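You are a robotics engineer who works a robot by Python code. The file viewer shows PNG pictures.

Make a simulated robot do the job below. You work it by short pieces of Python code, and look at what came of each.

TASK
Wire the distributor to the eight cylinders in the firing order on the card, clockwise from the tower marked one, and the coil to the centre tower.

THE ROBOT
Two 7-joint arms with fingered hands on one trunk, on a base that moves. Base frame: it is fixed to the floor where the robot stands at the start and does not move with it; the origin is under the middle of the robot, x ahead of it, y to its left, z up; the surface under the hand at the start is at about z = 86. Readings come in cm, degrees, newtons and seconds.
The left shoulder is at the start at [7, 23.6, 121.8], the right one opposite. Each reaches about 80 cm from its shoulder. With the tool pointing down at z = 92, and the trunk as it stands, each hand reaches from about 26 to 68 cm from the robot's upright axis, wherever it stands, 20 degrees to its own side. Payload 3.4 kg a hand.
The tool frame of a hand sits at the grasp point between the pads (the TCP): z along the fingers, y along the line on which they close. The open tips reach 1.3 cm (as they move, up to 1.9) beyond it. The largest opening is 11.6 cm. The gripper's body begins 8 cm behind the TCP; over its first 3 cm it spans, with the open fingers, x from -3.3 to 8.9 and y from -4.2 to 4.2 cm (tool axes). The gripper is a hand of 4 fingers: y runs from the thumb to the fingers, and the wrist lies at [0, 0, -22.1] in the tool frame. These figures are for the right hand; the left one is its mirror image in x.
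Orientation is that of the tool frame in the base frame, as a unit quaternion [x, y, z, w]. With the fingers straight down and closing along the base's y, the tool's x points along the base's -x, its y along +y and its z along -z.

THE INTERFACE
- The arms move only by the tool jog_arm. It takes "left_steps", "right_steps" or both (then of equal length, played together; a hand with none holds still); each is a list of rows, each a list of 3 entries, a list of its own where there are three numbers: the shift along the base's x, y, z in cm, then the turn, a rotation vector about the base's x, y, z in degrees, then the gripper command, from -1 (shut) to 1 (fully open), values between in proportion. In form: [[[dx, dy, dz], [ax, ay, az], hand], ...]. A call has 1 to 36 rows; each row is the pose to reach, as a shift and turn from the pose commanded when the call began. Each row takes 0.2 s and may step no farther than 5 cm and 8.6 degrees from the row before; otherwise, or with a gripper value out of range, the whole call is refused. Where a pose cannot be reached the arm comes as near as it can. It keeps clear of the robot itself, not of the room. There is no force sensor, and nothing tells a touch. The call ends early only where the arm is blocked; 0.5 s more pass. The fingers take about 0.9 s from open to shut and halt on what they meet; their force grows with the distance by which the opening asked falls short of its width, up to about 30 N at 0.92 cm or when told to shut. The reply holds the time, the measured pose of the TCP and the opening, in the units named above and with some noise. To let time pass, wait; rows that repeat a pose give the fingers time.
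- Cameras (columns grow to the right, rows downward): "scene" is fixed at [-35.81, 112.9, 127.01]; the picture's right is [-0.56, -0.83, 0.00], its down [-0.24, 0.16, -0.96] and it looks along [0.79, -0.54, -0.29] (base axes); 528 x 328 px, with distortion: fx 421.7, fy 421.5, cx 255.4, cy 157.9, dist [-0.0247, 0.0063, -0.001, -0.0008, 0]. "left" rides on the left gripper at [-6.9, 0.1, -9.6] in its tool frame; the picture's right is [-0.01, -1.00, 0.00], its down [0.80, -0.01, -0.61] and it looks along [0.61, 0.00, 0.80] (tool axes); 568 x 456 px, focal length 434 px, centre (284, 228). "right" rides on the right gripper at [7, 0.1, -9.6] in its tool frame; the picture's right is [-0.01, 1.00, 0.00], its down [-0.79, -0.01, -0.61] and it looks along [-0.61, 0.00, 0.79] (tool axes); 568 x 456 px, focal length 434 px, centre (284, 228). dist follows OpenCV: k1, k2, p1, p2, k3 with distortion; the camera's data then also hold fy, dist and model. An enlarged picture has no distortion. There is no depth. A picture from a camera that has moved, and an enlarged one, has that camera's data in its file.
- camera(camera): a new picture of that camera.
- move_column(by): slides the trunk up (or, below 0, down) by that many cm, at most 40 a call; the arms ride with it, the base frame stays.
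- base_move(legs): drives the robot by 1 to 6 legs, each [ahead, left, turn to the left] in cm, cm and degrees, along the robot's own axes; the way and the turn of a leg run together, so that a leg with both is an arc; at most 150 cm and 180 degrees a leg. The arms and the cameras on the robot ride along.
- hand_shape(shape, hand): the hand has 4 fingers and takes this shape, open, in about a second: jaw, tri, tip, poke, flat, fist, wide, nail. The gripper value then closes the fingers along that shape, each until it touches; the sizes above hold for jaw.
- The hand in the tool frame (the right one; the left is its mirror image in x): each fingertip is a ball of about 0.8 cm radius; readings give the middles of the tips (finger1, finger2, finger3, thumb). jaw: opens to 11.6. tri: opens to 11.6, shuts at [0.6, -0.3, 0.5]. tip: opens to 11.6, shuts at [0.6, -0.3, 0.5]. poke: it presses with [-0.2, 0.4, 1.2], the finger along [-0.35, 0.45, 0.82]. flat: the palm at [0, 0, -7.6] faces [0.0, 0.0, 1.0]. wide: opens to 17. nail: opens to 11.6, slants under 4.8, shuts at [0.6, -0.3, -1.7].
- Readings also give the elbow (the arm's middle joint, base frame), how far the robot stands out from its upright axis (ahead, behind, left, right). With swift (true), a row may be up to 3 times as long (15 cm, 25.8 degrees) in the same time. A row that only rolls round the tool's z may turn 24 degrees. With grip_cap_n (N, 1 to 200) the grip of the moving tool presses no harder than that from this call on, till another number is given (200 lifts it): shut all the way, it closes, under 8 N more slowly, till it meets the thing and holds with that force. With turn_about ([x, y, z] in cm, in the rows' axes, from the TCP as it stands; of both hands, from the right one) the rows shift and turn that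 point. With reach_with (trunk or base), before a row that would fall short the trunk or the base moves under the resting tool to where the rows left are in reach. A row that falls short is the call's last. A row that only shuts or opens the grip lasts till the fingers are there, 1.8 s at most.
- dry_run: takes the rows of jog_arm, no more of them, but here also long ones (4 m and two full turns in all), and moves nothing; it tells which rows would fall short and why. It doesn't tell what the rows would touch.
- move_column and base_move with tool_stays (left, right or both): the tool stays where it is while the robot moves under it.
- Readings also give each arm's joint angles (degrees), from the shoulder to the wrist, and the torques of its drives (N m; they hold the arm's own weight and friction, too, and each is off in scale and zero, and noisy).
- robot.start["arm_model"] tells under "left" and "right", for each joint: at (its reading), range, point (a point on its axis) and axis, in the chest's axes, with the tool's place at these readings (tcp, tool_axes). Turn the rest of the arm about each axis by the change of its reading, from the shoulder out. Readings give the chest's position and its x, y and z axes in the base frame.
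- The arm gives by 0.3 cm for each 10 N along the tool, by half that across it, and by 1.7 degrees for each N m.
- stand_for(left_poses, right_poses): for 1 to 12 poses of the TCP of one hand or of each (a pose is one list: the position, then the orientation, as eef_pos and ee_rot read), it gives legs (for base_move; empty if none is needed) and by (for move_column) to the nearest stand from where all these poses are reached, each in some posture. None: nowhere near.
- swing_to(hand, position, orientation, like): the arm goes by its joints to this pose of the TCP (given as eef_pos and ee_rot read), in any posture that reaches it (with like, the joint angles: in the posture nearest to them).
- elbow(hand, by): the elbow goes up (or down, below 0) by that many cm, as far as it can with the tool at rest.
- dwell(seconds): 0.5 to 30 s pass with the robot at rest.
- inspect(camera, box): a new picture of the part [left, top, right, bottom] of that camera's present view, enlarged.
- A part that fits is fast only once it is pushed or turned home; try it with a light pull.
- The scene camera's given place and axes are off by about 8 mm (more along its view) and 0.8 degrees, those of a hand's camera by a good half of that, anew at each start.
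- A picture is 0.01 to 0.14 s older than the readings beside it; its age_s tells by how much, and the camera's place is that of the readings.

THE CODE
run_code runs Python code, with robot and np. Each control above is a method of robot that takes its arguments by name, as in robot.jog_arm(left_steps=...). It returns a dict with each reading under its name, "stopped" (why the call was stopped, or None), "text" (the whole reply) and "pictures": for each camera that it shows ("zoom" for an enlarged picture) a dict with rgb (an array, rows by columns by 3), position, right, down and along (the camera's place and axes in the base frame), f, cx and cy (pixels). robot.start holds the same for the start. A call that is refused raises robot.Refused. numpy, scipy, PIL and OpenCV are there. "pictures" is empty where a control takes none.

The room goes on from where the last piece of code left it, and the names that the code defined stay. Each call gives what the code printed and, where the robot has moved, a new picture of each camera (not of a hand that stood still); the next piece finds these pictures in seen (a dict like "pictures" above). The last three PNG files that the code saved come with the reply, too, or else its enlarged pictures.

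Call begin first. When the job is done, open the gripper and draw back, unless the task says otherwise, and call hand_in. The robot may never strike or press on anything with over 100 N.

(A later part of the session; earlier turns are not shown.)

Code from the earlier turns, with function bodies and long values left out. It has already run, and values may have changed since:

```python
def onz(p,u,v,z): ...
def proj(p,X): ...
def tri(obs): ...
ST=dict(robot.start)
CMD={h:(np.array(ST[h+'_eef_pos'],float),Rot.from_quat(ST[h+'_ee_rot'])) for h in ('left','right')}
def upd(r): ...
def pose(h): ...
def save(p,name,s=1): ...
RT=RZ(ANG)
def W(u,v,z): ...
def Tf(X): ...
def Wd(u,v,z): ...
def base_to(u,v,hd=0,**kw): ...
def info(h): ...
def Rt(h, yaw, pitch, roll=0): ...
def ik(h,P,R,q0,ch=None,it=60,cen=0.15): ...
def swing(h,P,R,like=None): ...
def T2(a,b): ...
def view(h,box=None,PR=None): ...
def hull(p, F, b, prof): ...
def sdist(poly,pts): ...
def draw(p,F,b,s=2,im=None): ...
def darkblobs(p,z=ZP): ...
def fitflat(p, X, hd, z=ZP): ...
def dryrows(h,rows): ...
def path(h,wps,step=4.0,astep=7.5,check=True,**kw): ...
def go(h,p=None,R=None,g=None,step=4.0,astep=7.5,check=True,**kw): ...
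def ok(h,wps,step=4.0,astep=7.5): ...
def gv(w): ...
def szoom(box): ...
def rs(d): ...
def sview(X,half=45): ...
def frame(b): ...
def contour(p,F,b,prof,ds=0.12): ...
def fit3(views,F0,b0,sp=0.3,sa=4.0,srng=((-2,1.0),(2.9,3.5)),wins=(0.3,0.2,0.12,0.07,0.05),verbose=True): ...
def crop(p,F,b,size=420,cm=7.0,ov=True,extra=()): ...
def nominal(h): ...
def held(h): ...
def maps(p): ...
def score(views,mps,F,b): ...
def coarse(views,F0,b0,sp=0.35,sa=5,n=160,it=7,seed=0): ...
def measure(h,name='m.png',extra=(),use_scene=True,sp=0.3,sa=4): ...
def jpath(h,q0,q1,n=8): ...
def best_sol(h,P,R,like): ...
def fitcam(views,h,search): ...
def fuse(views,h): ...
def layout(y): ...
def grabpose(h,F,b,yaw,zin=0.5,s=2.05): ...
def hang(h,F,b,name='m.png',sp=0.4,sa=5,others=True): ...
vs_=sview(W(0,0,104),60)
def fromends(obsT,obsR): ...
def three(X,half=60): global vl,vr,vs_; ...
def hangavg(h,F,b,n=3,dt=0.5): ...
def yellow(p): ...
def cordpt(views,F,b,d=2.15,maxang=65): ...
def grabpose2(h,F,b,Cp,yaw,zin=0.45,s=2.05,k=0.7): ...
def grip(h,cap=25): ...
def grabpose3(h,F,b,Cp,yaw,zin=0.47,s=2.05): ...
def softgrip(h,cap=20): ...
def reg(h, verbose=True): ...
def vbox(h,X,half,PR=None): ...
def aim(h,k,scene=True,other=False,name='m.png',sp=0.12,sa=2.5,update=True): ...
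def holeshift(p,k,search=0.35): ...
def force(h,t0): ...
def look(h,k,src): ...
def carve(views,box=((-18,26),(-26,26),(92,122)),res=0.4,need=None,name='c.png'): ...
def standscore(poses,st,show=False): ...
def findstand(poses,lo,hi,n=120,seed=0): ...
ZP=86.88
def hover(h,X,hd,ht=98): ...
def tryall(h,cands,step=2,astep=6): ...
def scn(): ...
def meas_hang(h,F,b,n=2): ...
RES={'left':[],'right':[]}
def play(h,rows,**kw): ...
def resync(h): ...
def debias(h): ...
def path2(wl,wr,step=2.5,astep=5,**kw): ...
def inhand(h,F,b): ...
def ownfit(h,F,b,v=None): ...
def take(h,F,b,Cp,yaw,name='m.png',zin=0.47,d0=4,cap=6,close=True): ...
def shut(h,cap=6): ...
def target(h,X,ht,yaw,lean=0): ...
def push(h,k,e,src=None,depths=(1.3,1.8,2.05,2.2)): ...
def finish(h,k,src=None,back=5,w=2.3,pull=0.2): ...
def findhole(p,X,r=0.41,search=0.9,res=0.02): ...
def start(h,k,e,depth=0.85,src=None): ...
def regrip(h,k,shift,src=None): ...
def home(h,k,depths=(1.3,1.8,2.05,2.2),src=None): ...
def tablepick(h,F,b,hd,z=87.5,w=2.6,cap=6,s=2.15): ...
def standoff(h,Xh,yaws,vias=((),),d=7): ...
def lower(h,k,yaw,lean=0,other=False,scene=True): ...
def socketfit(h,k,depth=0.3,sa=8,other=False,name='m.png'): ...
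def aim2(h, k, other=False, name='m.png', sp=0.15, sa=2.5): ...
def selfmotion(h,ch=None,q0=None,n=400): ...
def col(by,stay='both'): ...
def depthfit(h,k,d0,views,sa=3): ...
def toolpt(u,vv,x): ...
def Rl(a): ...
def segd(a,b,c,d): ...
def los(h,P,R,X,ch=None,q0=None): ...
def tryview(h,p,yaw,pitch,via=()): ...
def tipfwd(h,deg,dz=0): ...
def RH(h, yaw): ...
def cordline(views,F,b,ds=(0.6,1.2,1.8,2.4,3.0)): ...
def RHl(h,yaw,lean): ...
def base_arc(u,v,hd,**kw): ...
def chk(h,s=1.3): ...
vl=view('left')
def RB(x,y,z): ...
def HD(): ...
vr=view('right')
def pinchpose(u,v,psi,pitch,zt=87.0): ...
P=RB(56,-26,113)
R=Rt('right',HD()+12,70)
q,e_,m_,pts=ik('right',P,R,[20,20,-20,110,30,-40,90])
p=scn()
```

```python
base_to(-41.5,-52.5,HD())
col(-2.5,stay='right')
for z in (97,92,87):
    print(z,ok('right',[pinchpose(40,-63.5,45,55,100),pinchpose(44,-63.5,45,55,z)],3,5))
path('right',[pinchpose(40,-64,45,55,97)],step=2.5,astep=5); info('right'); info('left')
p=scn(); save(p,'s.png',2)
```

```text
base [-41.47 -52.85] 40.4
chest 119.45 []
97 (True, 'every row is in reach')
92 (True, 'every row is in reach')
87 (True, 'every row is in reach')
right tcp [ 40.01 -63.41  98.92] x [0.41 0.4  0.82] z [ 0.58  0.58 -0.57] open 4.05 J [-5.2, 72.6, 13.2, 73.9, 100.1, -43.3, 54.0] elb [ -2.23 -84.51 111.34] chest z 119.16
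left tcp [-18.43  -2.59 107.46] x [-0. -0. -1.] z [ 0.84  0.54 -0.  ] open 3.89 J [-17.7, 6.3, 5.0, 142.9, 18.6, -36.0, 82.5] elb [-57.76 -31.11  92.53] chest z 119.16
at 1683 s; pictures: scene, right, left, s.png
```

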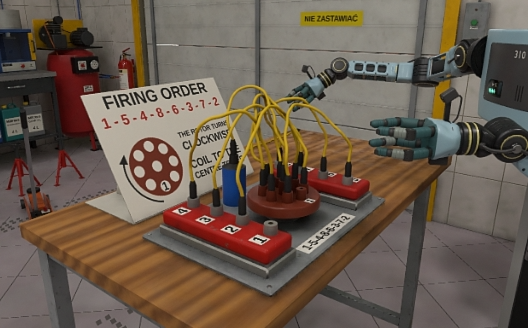

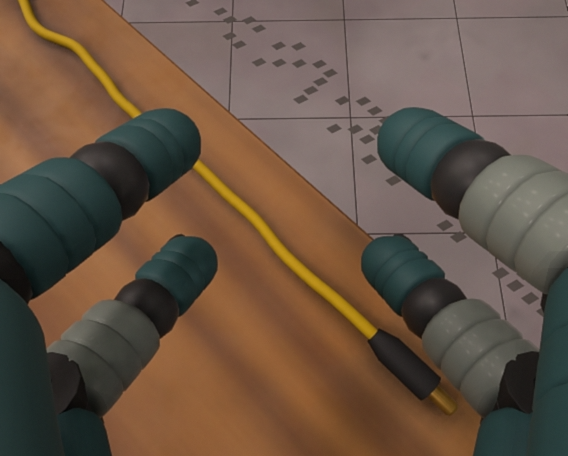

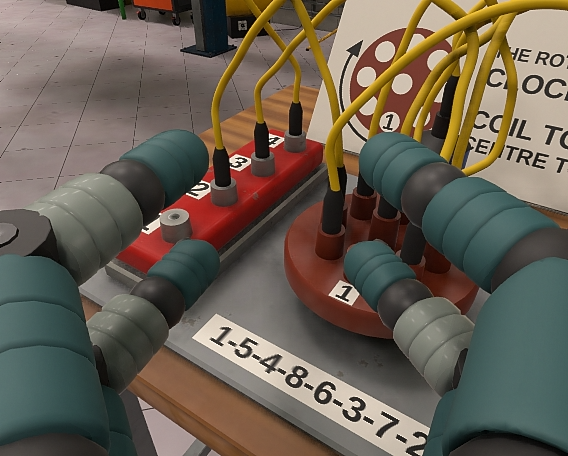

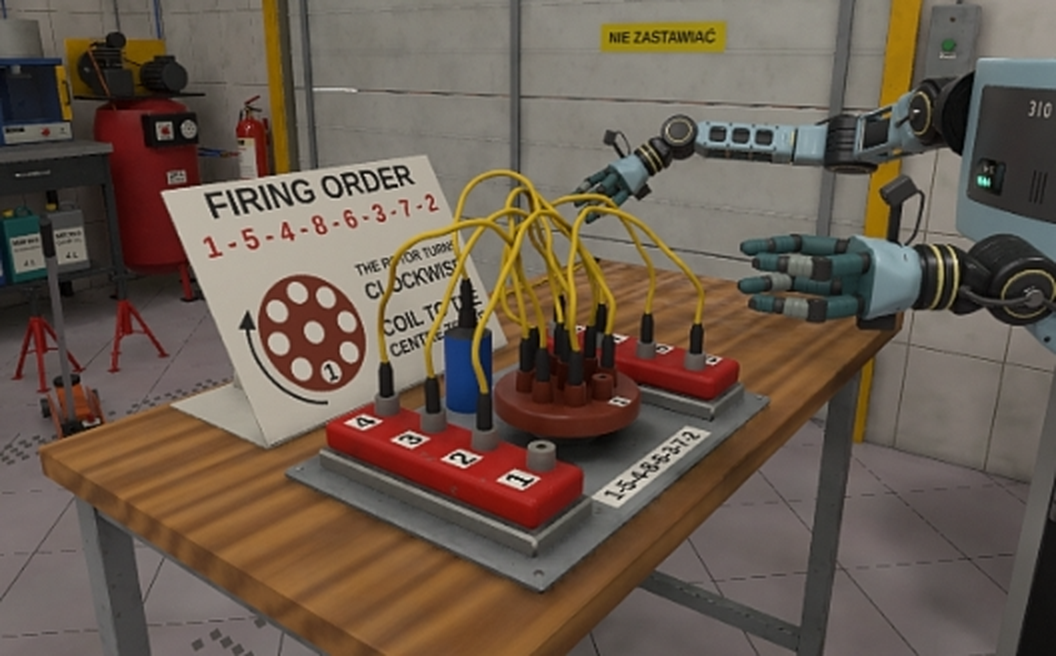

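```python
v=view('right')
for px in [(197,165),(228,195),(255,218),(283,253),(325,292),(375,335)]: print(px,Tf(onz(v,*px,86.53)))
print(Tf(onz(v,376,338,ZP)),Tf(onz(v,432,388,ZP)),Tf(onz(v,452,409,ZP)))
print('edge',Tf(onz(v,230,113,86.15)),Tf(onz(v,360,225,86.15)))
ps=[('right','p',W(43.3,-66,87.5),Rt('right',90,0)),('right','h',W(43.3,-66,93),Rt('right',90,0))]
print(standscore(ps,[-35,-47,120,55],True))
```

```text
(197, 165) [ 42.16 -54.53  86.53]
(228, 195) [ 42.15 -57.15  86.53]
(255, 218) [ 42.27 -59.21  86.53]
(283, 253) [ 41.95 -61.7   86.53]
(325, 292) [ 42.   -64.73  86.53]
(375, 335) [ 42.19 -68.01  86.53]
[ 42.05 -68.1   86.88] [ 42.19 -71.54  86.88] [ 42.12 -72.8   86.88]
edge [ 45.95 -53.17  86.15] [ 46.15 -63.53  86.15]
   right p [ 26.  76. -21.  33.  78. -82.   4.] 0.0 8 [ 13.17 -65.46 114.24]
   right h [-44.  99.  12.  40. 120. -75.   5.] 0.0 15 [ 13.48 -66.18 121.47]
9.000968542522232
at 1683 s; pictures: none, as the robot has not moved
```

```python
for zt in (92,90,88.6): path('right',[(*pinchpose(42.0,-63.5,47,55,zt),gv(2.8))],step=2,astep=4)
debias('right'); va=view('right')
path('right',[pinchpose(42.0,-63.5,47,55,87.6)],step=0.6); t0=np.array(ST['right_joint torques'])
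path('right',[pinchpose(42.0,-63.5,47,55,87.05)],step=0.4); print(RT.inv().apply(pose('right')[0]-CMD['right'][0]),force('right',t0).round(1)); info('right')
vb=view('right'); save(np.hstack([va['rgb'],vb['rgb']]),'m.png')
```

```text
debias right 3 [-0.28  0.    0.13] [ 0.16  0.08 -0.17]
[0.04 0.05 0.04] [ 0.1 -0.1  0.2]
right tcp [ 42.51 -62.95  88.93] x [0.39 0.42 0.82] z [ 0.56  0.6  -0.57] open 2.83 J [19.6, 57.7, -2.4, 50.3, 99.0, -46.2, 30.8] elb [ -0.17 -78.51 106.39] chest z 119.27
at 1688 s; pictures: scene, right, m.png
```

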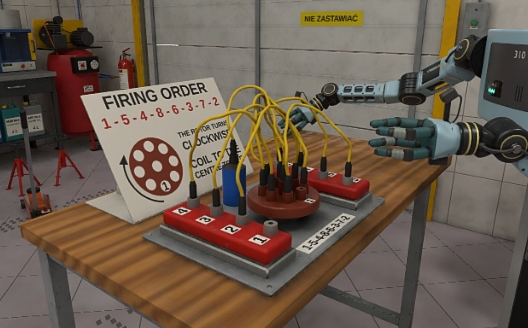

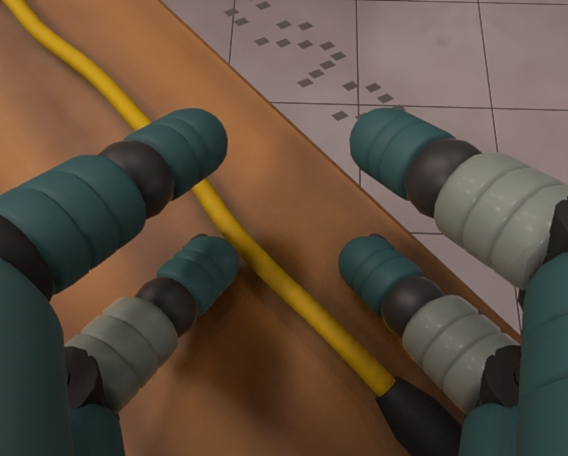

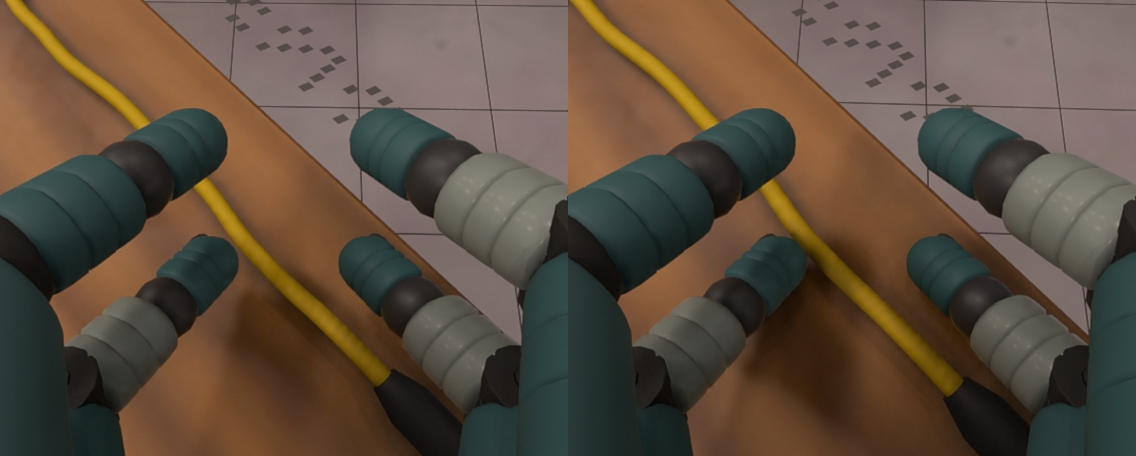

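```python
path('right',[(*pinchpose(41.3,-63.5,47,55,87.0),gv(2.4))],step=0.5)
path('right',[(*pinchpose(40.6,-63.5,47,55,86.97),gv(1.4))],step=0.3); va=view('right'); print(force('right',t0).round(1))
grip('right',6); vb=view('right'); print(force('right',t0).round(1),RT.inv().apply(pose('right')[0]-CMD['right'][0]))
path('right',[pinchpose(38,-63.3,47,55,87.15)],step=0.7); grip('right',6); vc=view('right'); save(np.hstack([va['rgb'],vb['rgb'],vc['rgb']]),'m.png')
```

```text
[ 1.   0.9 -0.4]
gap plug 1.91 gap cord 1.12 mid -0.02
[ 0.9  1.6 -0.2] [ 0.07  0.02 -0.  ]
gap plug 1.48 gap cord 1.21 mid -0.05
at 1693 s; pictures: scene, right, m.png
```

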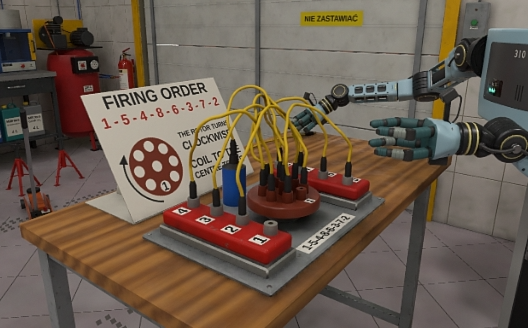

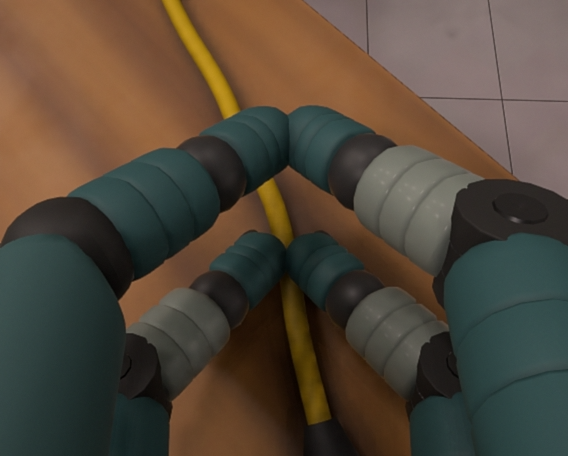

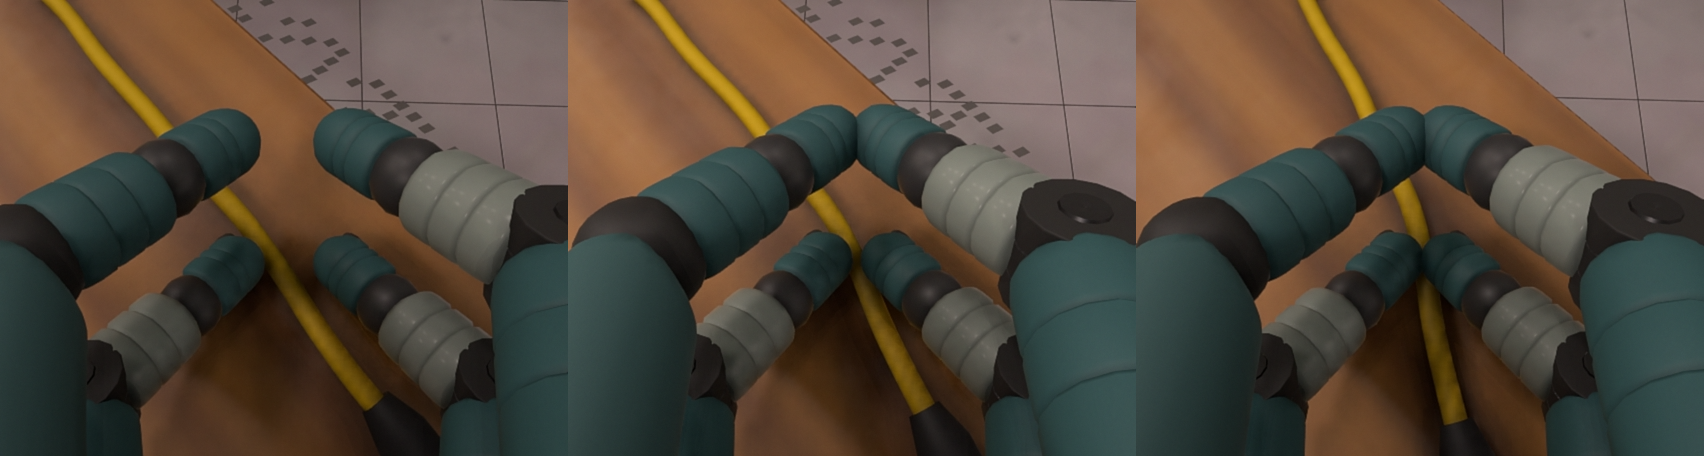

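```python
go('right',g=gv(1.6)); path('right',[pinchpose(38,-63.3,47,55,86.97)],step=0.3); go('right',g=gv(0.7)); va=view('right'); print(force('right',t0).round(1))
path('right',[pinchpose(34,-63.3,47,55,86.97)],step=0.7); vb=view('right'); print(force('right',t0).round(1),RT.inv().apply(pose('right')[0]-CMD['right'][0]))
path('right',[pinchpose(29,-63,47,55,86.97)],step=0.7); vc=view('right'); print(force('right',t0).round(1),RT.inv().apply(pose('right')[0]-CMD['right'][0])); info('right')
save(np.hstack([va['rgb'],vb['rgb'],vc['rgb']]),'m.png')
```

```text
[ 3.8  4.6 -1.9]
[ 5.4  7.  -2.8] [-0.01  0.06  0.03]
[10.7 12.4 -6.4] [-0.01  0.12  0.03]
right tcp [ 29.45 -62.39  88.84] x [0.39 0.42 0.82] z [ 0.56  0.6  -0.57] open 0.56 J [-40.2, 59.1, 31.3, 96.3, 93.3, -29.5, 55.0] elb [ -9.78 -88.44 108.03] chest z 119.16
at 1702 s; pictures: scene, right, m.png
```

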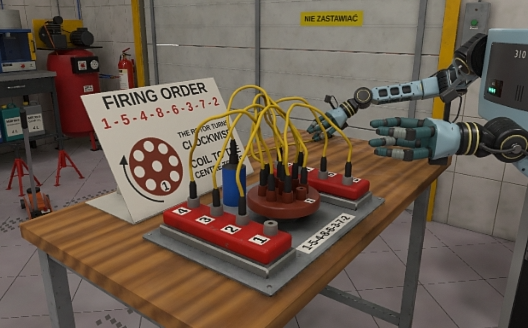

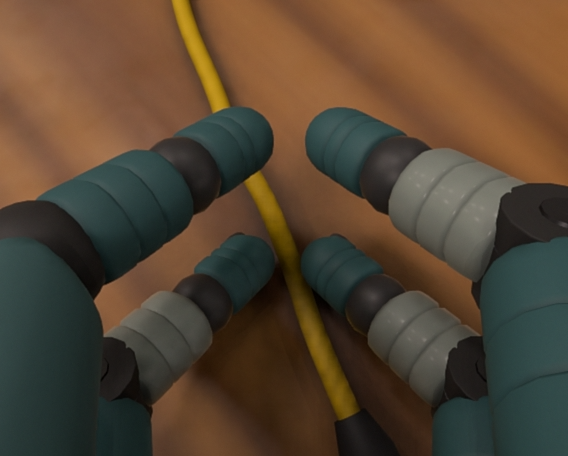

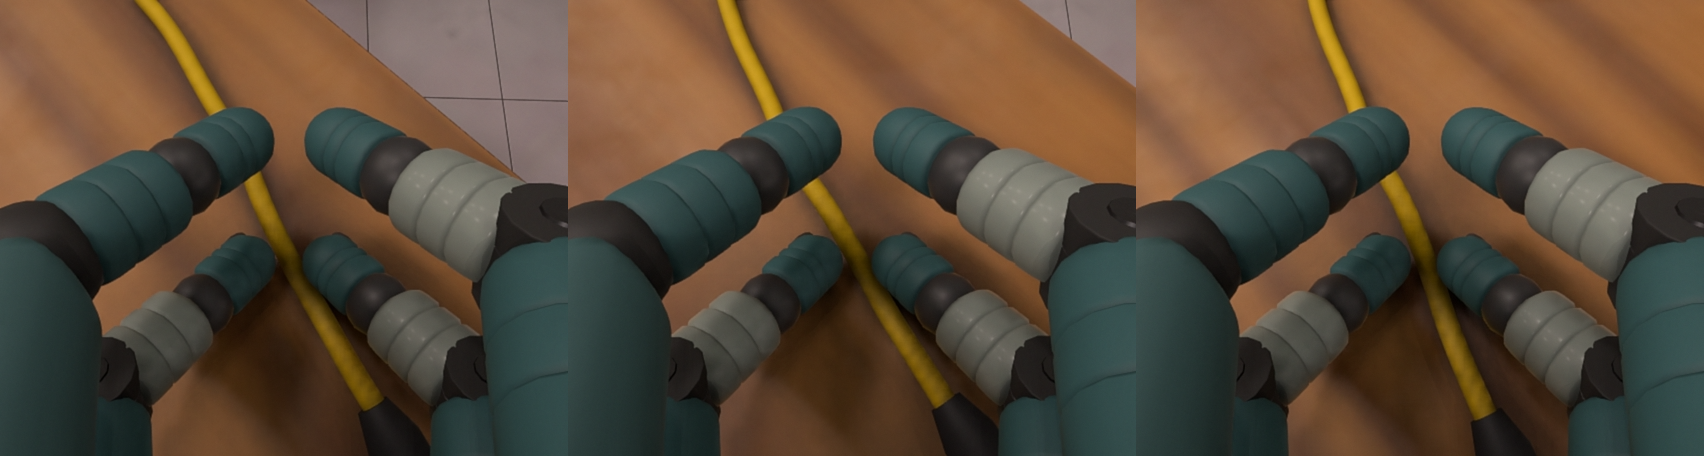

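```python
base_to(-53.5,-52.5,HD()); va=view('right'); info('right')
go('right',g=gv(2.6)); P,R=CMD['right']; go('right',P+[0,0,4],R,step=1.5); go('right',P+[0,0,13],R,g=gv(6),step=3); vb=view('right'); save(np.hstack([va['rgb'],vb['rgb']]),'m.png')
```

```text
base [-53.61 -52.26] 40.7
right tcp [ 17.54 -61.98  88.85] x [0.39 0.43 0.82] z [ 0.55  0.6  -0.57] open 0.53 J [-40.2, 59.0, 31.4, 96.3, 93.5, -29.7, 54.7] elb [-21.89 -88.19 107.78] chest z 119.24
at 1707 s; pictures: scene, right, left, m.png
```

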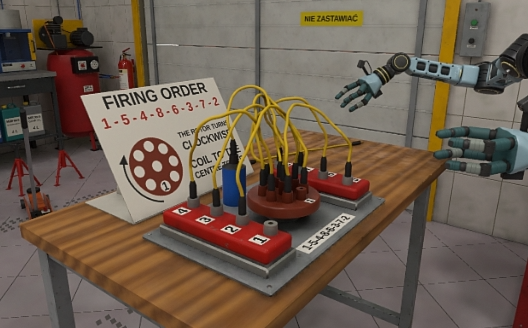

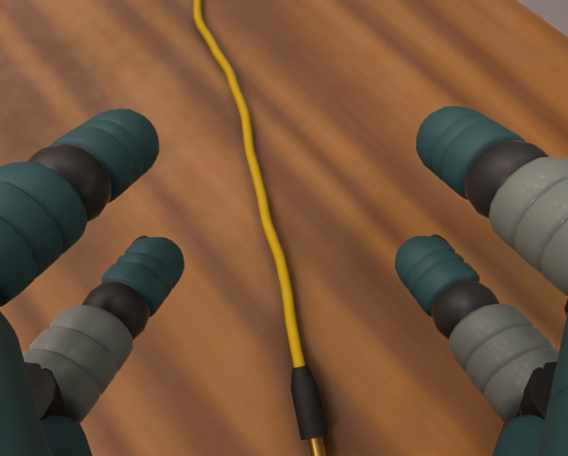

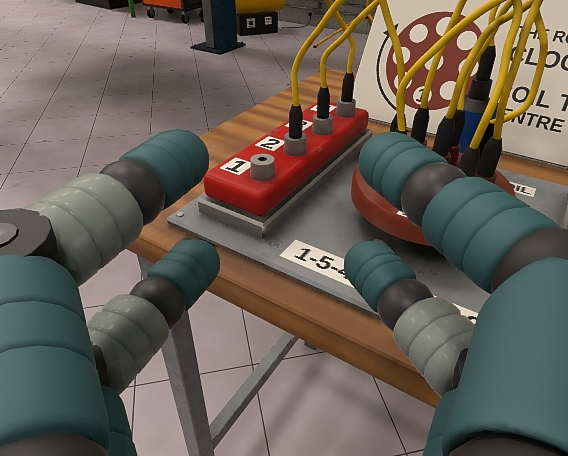

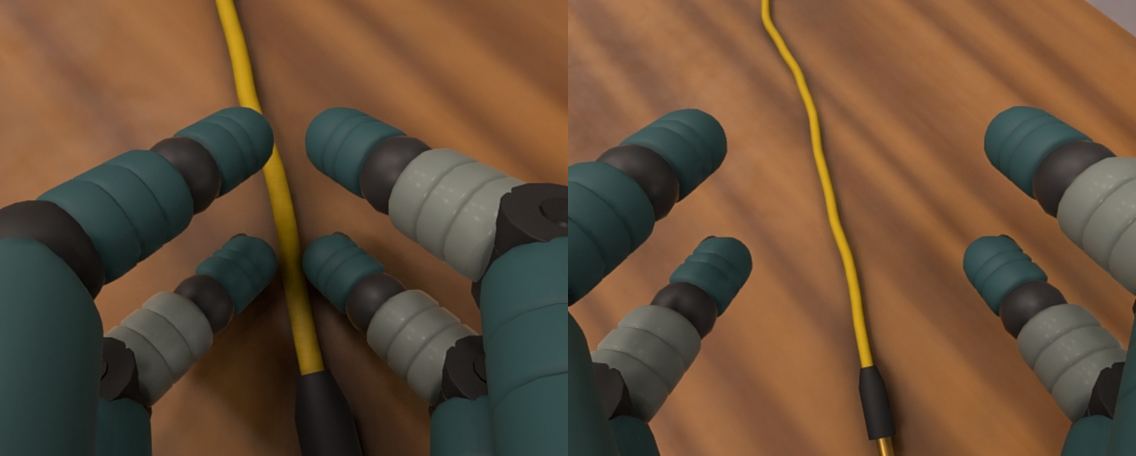

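```python
Xa=onz(vb,301,367,ZP); Xb=onz(vb,313,437,ZP); print(Tf(Xa),Tf(Xb)); d=Tf(Xa)-Tf(Xb); hd=np.degrees(np.arctan2(d[1],d[0])); X=(Xa+Xb)/2; print(hd)
col(9,stay=None)
b=Wd(np.cos(np.radians(hd)),np.sin(np.radians(hd)),0); Pp=X+b*2.3
ps=[('right','p',np.r_[Pp[:2],87.5],Rt('right',hd,0)),('right','h',np.r_[(X+b*4.5)[:2],98],Rt('right',hd,0)),('right','m',W(10,-58,115),Rt('right',hd,50)),('right','l',W(0,-52,140),Rt('right',70,90))]
st=findstand(ps,[-62,-50,124,0],[-50,-32,132,35],n=60)
```

```text
[ 15.74 -65.07  86.88] [ 13.79 -68.06  86.88]
56.88730204189367
chest 128.23 []
[-51. -34. 125.  26.] 28.5
   right p [ 41.  62. -43.  54.  72. -80.  44.] 0.0 29 [-13.65 -67.8  115.87]
   right h [ 62.  68. -59.  61.  79. -89.  50.] 0.0 26 [-12.66 -68.74 120.98]
   right m [-20.  59.  54. 103.  97. -84.  54.] 0.0 31 [-25.21 -75.17 113.5 ]
   right l [ 11.  55.  58. 113. 118. -82.  72.] 0.0 31 [-19.73 -71.34 112.08]
at 1709 s; pictures: scene, right, left
```

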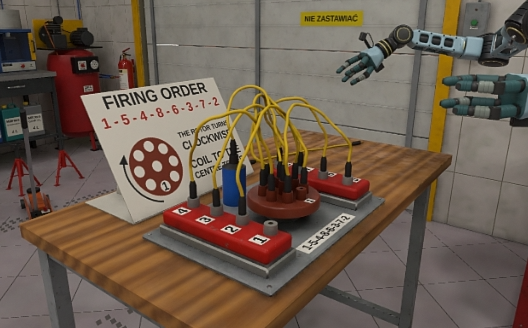

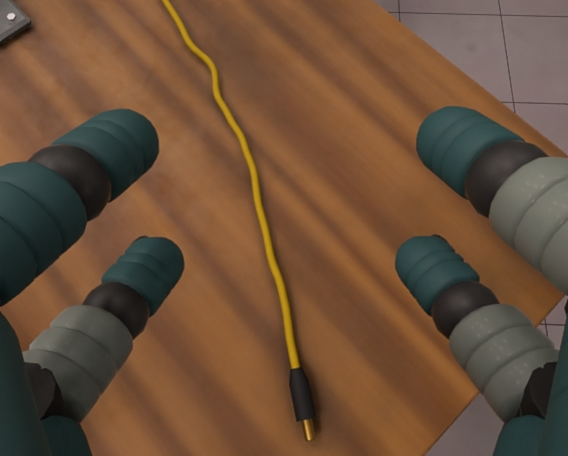

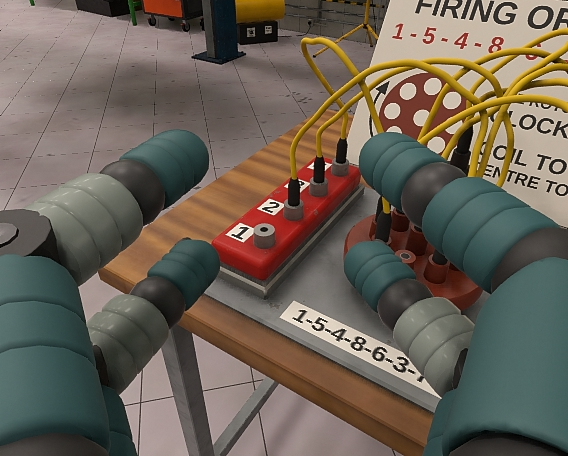

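```python
base_arc(-51,-38,26); col(-2,stay=None)
print(ok('right',[(np.r_[(X+b*4.5)[:2],104],Rt('right',hd,0)),(np.r_[(X+b*4.5)[:2],98],Rt('right',hd,0)),(np.r_[Pp[:2],87.5],Rt('right',hd,0))],3,6))
go('right',np.r_[(X+b*4.5)[:2],104],Rt('right',hd,0),step=3,astep=6)
F,b,hd=hover('right',X,hd); print(Tf(F),hd); info('right')
```

```text
base [-50.86 -37.95] 26.1 None
chest 126.28 []
(True, 'every row is in reach')
plug [ 13.73 -68.14  86.88] hd 58.9 rms 0.43 off -0.68
[ 13.73 -68.14  86.88] 58.8935747315877
right tcp [ 17.24 -62.88  97.89] x [0.55 0.84 0.  ] z [ 0.  0. -1.] open 5.94 J [-61.6, 123.9, 27.1, 64.1, 123.7, -64.5, 50.7] elb [-10.69 -69.29 131.74] chest z 126.1
at 1715 s; pictures: scene, right, left, f.png
```

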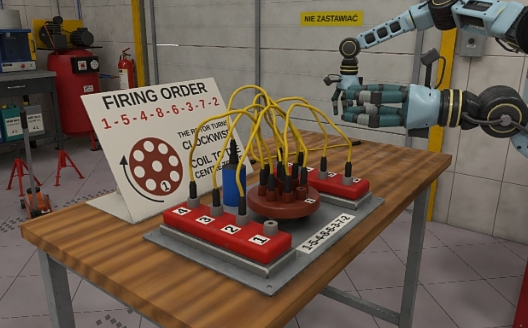

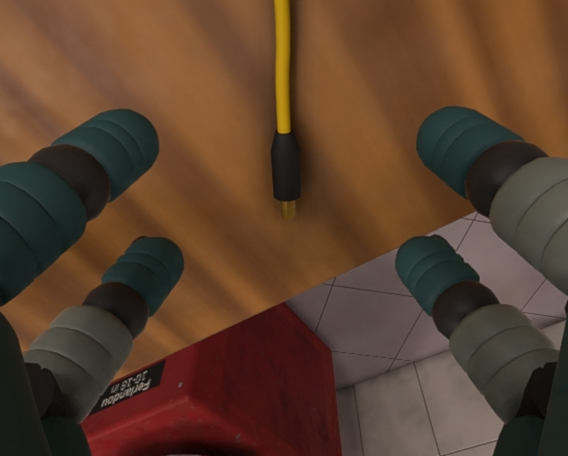

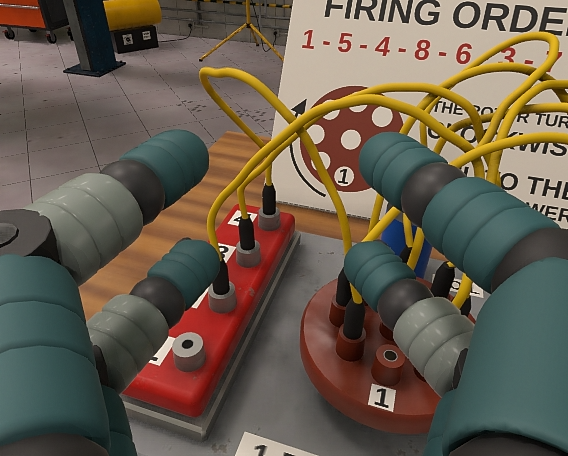

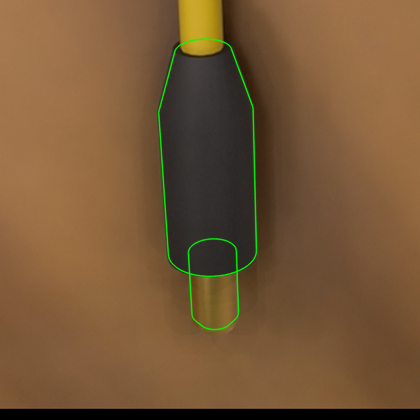

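```python
keep=CMD['right']; r=upd(robot.elbow(hand='right',by=-12)); resync('right'); info('right')
Pg=F+b*4.05
lift=[(np.r_[Pg[:2],87.5],Rt('right',hd,0)),(W(15,-63,100),Rt('right',hd,15)),(W(10,-58,118),Rt('right',hd,55)),(W(0,-52,140),Rt('right',70,90))]
print(ok('right',lift,4,7.5))
```

```text
right tcp [ 17.27 -62.9   97.88] x [0.55 0.84 0.  ] z [ 0.  0. -1.] open 5.94 J [-63.7, 121.6, 33.0, 64.1, 119.0, -66.8, 52.0] elb [-11.02 -69.68 131.03] chest z 125.94
(False, 'right hand would fall short: row 3 (row 3: joint 1, 5 at its end (1 is at the shoulder); short by 3.7 cm and 1.0 degrees; another posture of the arm reaches the last pose; with reach_with the robot looks for a place from which the rows are in reach)')
at 1716 s; pictures: scene, left
```

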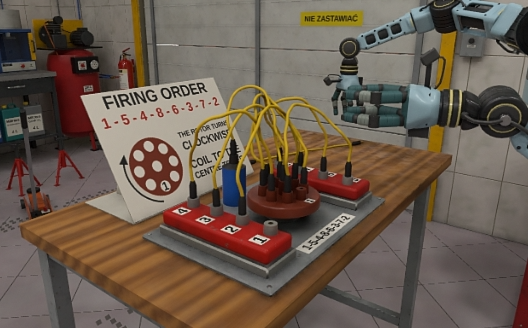

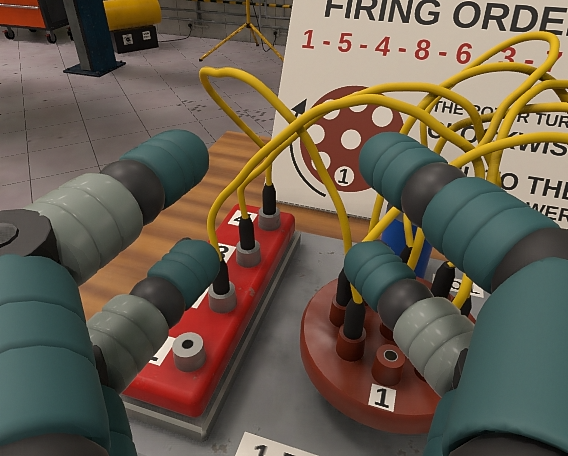

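```python
go('right',np.r_[Pg[:2],103],Rt('right',hd,0),step=2)
P=np.r_[Pg[:2],103]; R=Rt('right',hd,0)
q,e_,m_,pts=ik('right',P,R,[62,68,-59,61,79,-89,50]); print(q.round(0),e_,m_,Tf(pts[3])); print(ST['right_joint angles'])
print(jpath('right',ST['right_joint angles'],q).round(1))
```

```text
[ 75.  71. -72.  69.  84. -92.  54.] 2.71659357189983e-14 22.563508194154267 [-13.2  -73.94 124.16]
[-50.3, 117.3, 27.6, 69.9, 115.9, -73.0, 50.9]
[[ 15.6 -64.9 103.1  -0.    0.   -1.    0.5   0.9   0. ]
 [ 14.9 -72.2 105.7   0.   -0.   -1.    0.6   0.8  -0. ]
 [ 13.  -77.4 106.    0.   -0.   -1.    0.7   0.7   0. ]
 [ 11.1 -79.9 104.4   0.    0.   -1.    0.7   0.7   0. ]
 [ 10.  -79.7 102.   -0.    0.   -1.    0.8   0.7   0. ]
 [ 10.1 -77.2  99.9  -0.    0.1  -1.    0.7   0.7   0. ]
 [ 11.3 -73.3  99.   -0.1   0.1  -1.    0.7   0.7   0. ]
 [ 13.4 -68.8 100.   -0.    0.1  -1.    0.6   0.8   0. ]
 [ 15.8 -64.7 103.   -0.   -0.   -1.    0.5   0.9   0. ]]
at 1717 s; pictures: scene, right
```

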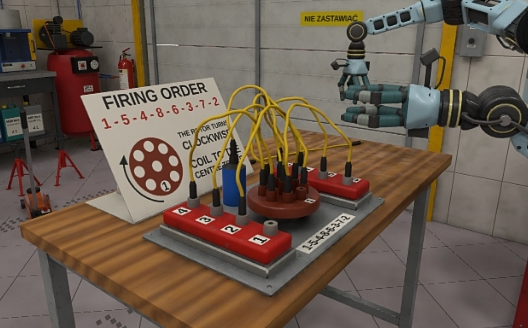

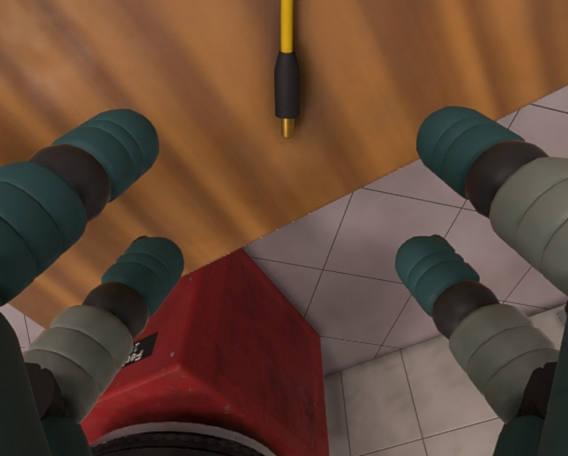

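```python
swing('right',P,R,like=q); info('right')
print(ok('right',lift,4,7.5))
```

```text
right tcp [ 15.77 -64.76 102.99] x [ 0.52  0.85 -0.  ] z [-0.01  0.   -1.  ] open 5.94 J [73.3, 71.1, -68.6, 68.8, 83.2, -93.5, 53.7] elb [-13.54 -73.64 123.9 ] chest z 126.31
(True, 'every row is in reach')
at 1721 s; pictures: scene
```

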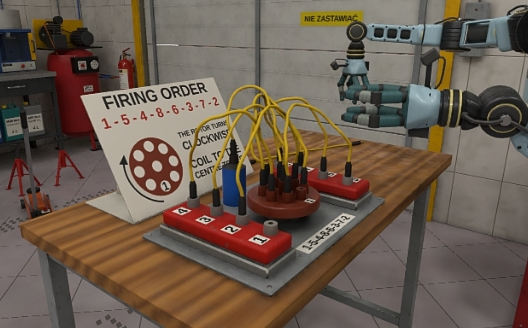

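```python
RES['right']=[]
go('right',np.r_[Pg[:2],98],Rt('right',hd,0),step=2)
a=tablepick('right',F,b,hd); print(a); info('right'); chk('right')
```

```text
debias right 4 [ 0.06 -0.02  0.04] [-0.24  0.18 -0.11]
plug [ 13.7  -68.15  86.88] hd 58.1 rms 1.24 off 0.67
z err -0.1
gap plug 2.57 gap cord 1.67 mid 0.1
True
right tcp [ 15.84 -64.74  91.03] x [0.53 0.85 0.  ] z [ 0.  0. -1.] open 0.01 J [58.9, 66.8, -69.3, 63.0, 83.1, -77.1, 52.5] elb [-12.96 -72.69 120.09] chest z 126.3
own [-2.7   0.05  0.61] [1.   0.05 0.06]
gap plug 2.57 gap cord 1.67 mid 0.1
at 1729 s; pictures: scene, right, m.png
```

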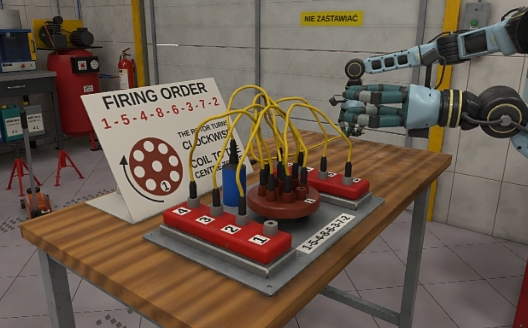

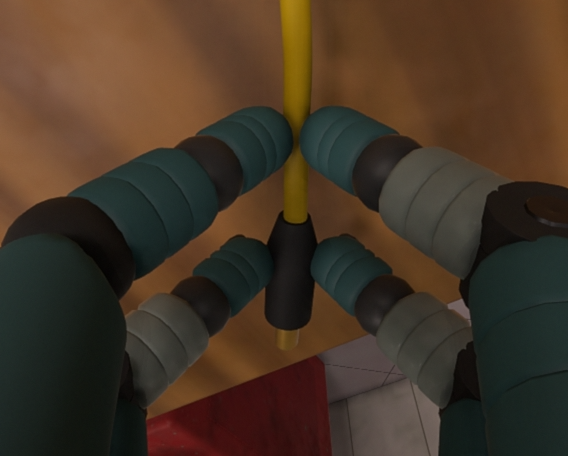

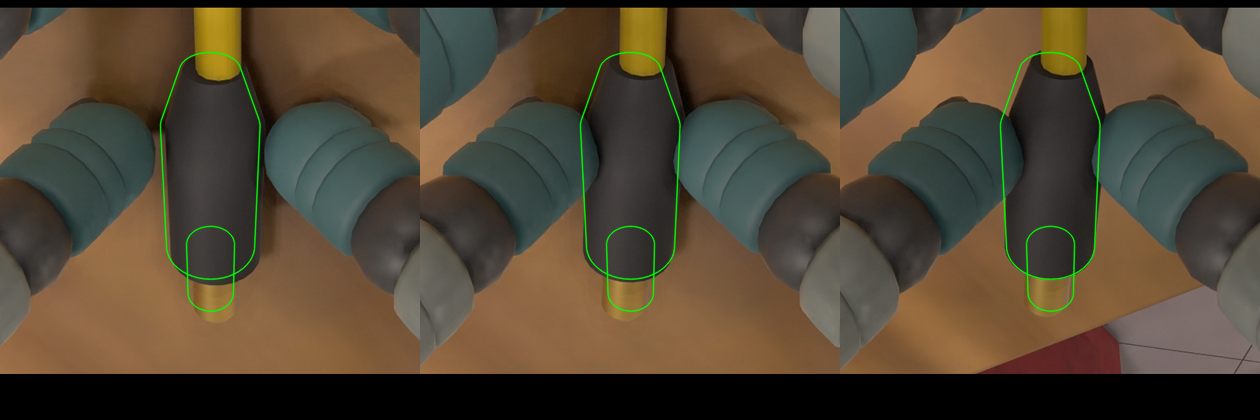

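```python
path('right',[(W(16,-63,100),Rt('right',hd,12)),(W(15,-60,118),Rt('right',hd,45)),(W(10,-57,139),Rt('right',65,85))],step=1.8,astep=3.5); chk('right'); info('right')
go('left',CMD['left'][0]+[0,0,6],step=2)
```

```text
own [-2.69  0.05  0.79] [ 1.    0.07 -0.02]
gap plug 2.57 gap cord 1.7 mid 0.1
right tcp [  9.97 -57.04 138.84] x [0.03 0.08 1.  ] z [ 0.42  0.9  -0.08] open 0.01 J [81.3, 105.6, -57.2, 95.5, 159.4, -54.4, 34.1] elb [-26.98 -82.5  128.27] chest z 126.0
Traceback (most recent call last):
  File "code333", line 2, in <module>
    go('left',CMD['left'][0]+[0,0,6],step=2)
    ~~^^^^^^^^^^^^^^^^^^^^^^^^^^^^^^^^^^^^^^
  File "code25", line 17, in go
    return path(h,[(p,R,g)],step,astep,check,**kw)
  File "code25", line 10, in path
    if not o: raise RuntimeError('dry: '+t[:330])
              ^^^^^^^^^^^^^^^^^^^^^^^^^^^^^^^^^^^
RuntimeError: dry: left hand would fall short: row 1, 2, 3 (row 1: joint 4 at its end (1 is at the shoulder); short by 0.6 cm and 0.0 degrees; the last pose is in reach with the trunk moved by 5.0 cm; with reach_with the robot looks for a place from which the rows are in reach)
at 1737 s; pictures: scene, right, 4059_zoom.png
```

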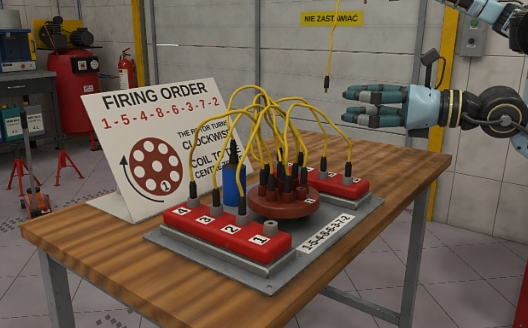

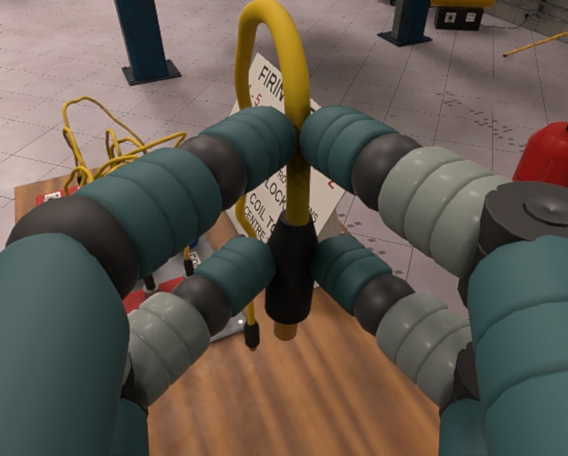

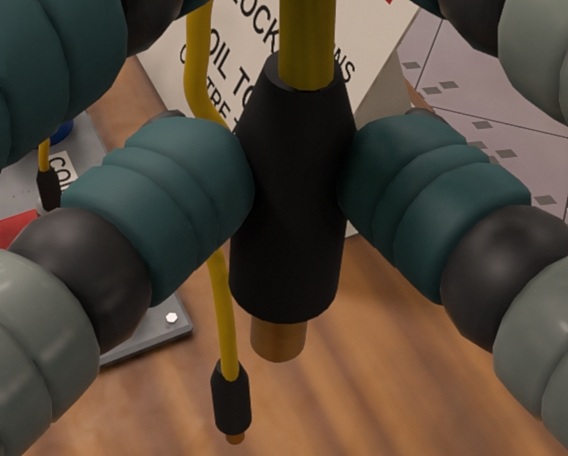

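```python
base_arc(-57.5,-36,8); info('left'); info('right'); chk('right')
print(ok('right',[(W(-2,-48,140),Rt('right',75,90))],2,4)); print(ok('left',[(W(-9,-22,113),Rt('left',-8,90))],2,4))
```

```text
base [-57.78 -36.03] 8.0 None
left tcp [-11.43  -6.33 114.59] x [-0. -0. -1.] z [ 1.  0. -0.] open 3.89 J [-17.4, 6.2, 5.1, 143.0, 18.6, -36.3, 82.5] elb [-59.85  -9.15  98.96] chest z 125.98
right tcp [ -5.71 -72.87 138.85] x [0.05 0.06 1.  ] z [ 0.68  0.73 -0.08] open 0.01 J [81.3, 105.6, -57.2, 95.6, 159.4, -54.4, 34.1] elb [-48.48 -85.83 128.29] chest z 125.98
own [-2.69  0.06  0.78] [ 1.    0.07 -0.02]
gap plug 2.57 gap cord 1.68 mid 0.1
(True, 'every row is in reach')
(True, 'every row is in reach')
at 1742 s; pictures: scene, right, left, 4065_zoom.png
```

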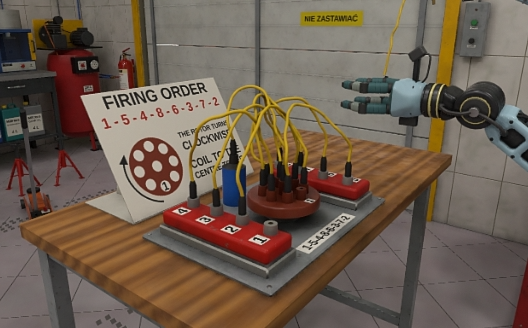

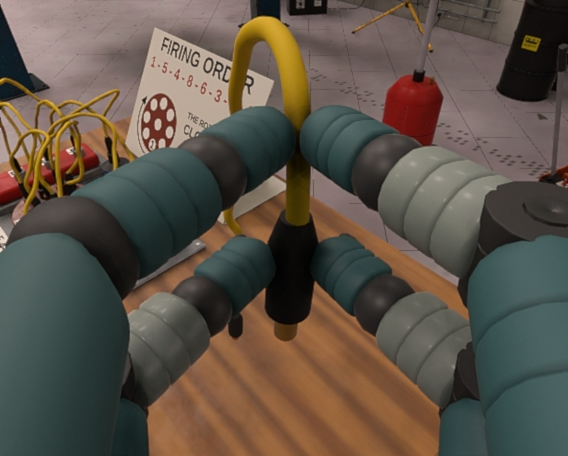

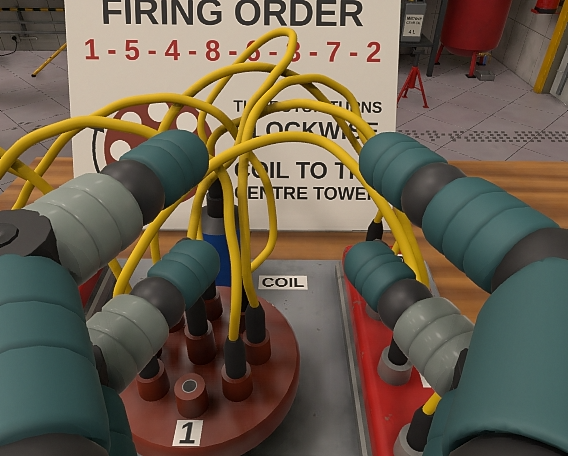

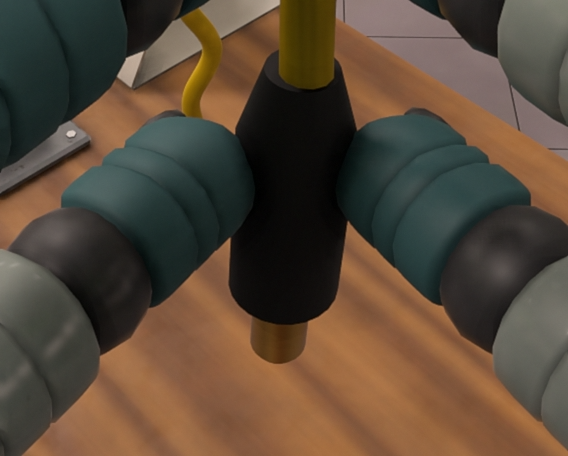

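```python
path('right',[(W(-1,-50,140),Rt('right',72,90))],step=1.2,astep=2.5)
path('left',[(W(-11,-20,115),Rt('left',-8,90)),(W(-10,-26,114),Rt('left',-10,90))],step=2.5,astep=4)
upd(robot.dwell(seconds=12)); chk('right')
three(W(0,-37,110),70); info('left'); info('right')
```

```text
own [-2.67  0.06  0.8 ] [ 1.    0.07 -0.03]
gap plug 2.49 gap cord 1.68 mid 0.14
left tcp [ -9.98 -26.13 113.97] x [ 0. -0. -1.] z [ 0.98 -0.18  0.  ] open 3.89 J [-16.0, -6.9, -28.4, 135.9, -13.9, -33.5, 88.1] elb [-58.24 -16.8   99.53] chest z 125.9
right tcp [ -0.8  -50.07 140.09] x [0. 0. 1.] z [ 0.31  0.95 -0.  ] open 0.01 J [82.2, 70.9, -55.0, 93.4, 152.1, -49.2, 37.6] elb [-32.73 -81.98 125.87] chest z 125.9
at 1765 s; pictures: scene, right, left, h.png
```

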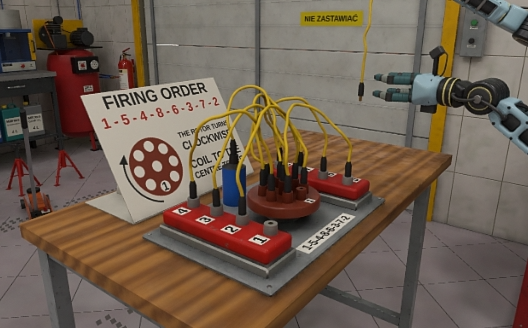

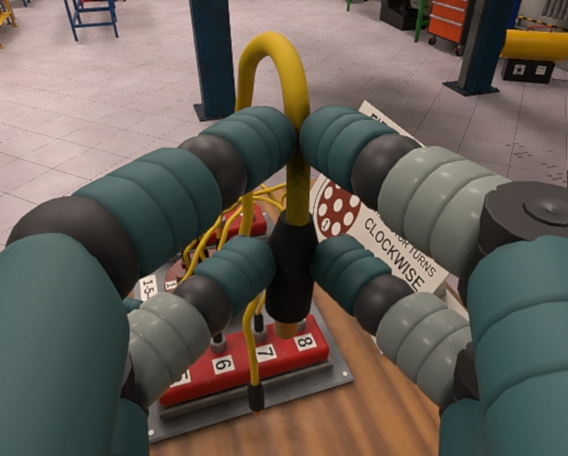

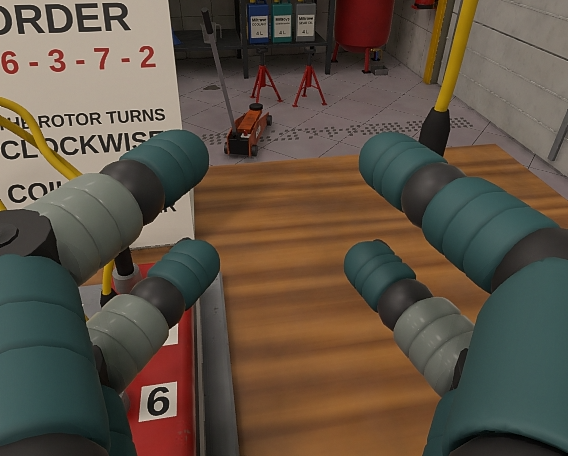

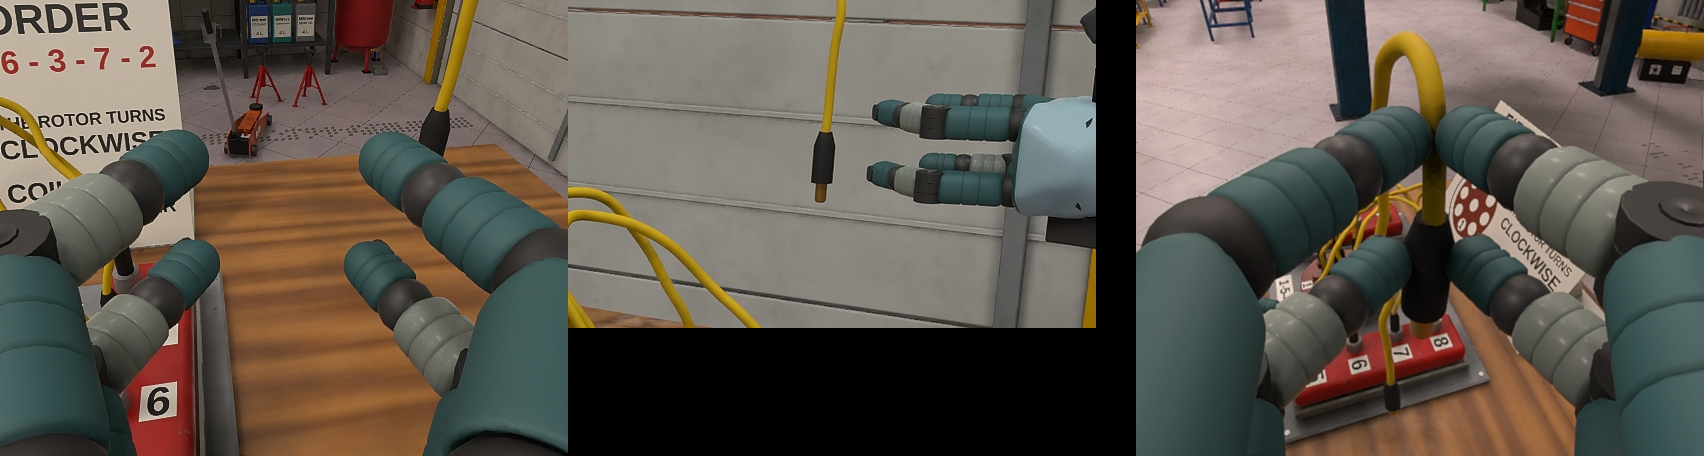

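```python
Xh,r_=tri([(vs_,824-568,160),(vr,1392-1136,397)]); print(Tf(Xh),r_,proj(vl,Xh))
F,b,yaw=standoff('left',Xh,[-12,-8,-15,-5,0]); F,b,Cp,off=meas_hang('left',F,b)
```

```text
[  0.44 -36.56 110.69] [0.1481173915845723, 0.14811739158457216] [437.69 144.84]
-12 every row is in reach
debias left 5 [ 0.07  0.09 -0.11] [ 0.03  0.02 -0.09]
left tcp [ -6.82 -34.96 112.69] x [-0.  0. -1.] z [ 0.98 -0.21 -0.  ] open 3.89 J [-2.5, -7.1, -41.1, 119.8, -37.6, -35.9, 114.4] elb [-52.1  -16.88  99.1 ] chest z 125.91
fit n [111, 144] med cm 0.009
hang score 8.2 [  0.58 -36.39 109.13] [-0.   -0.01  1.  ]
fit n [99, 144] med cm 0.009
hang score 8.0 [  0.59 -36.39 109.15] [-0.01 -0.01  1.  ]
fit n [98, 144] med cm 0.009
hang score 8.0 [  0.59 -36.39 109.15] [-0.01 -0.01  1.  ]
cord off [ 0.02 -0.19 -0.01] 0.32
at 1773 s; pictures: scene, left, h.png
```

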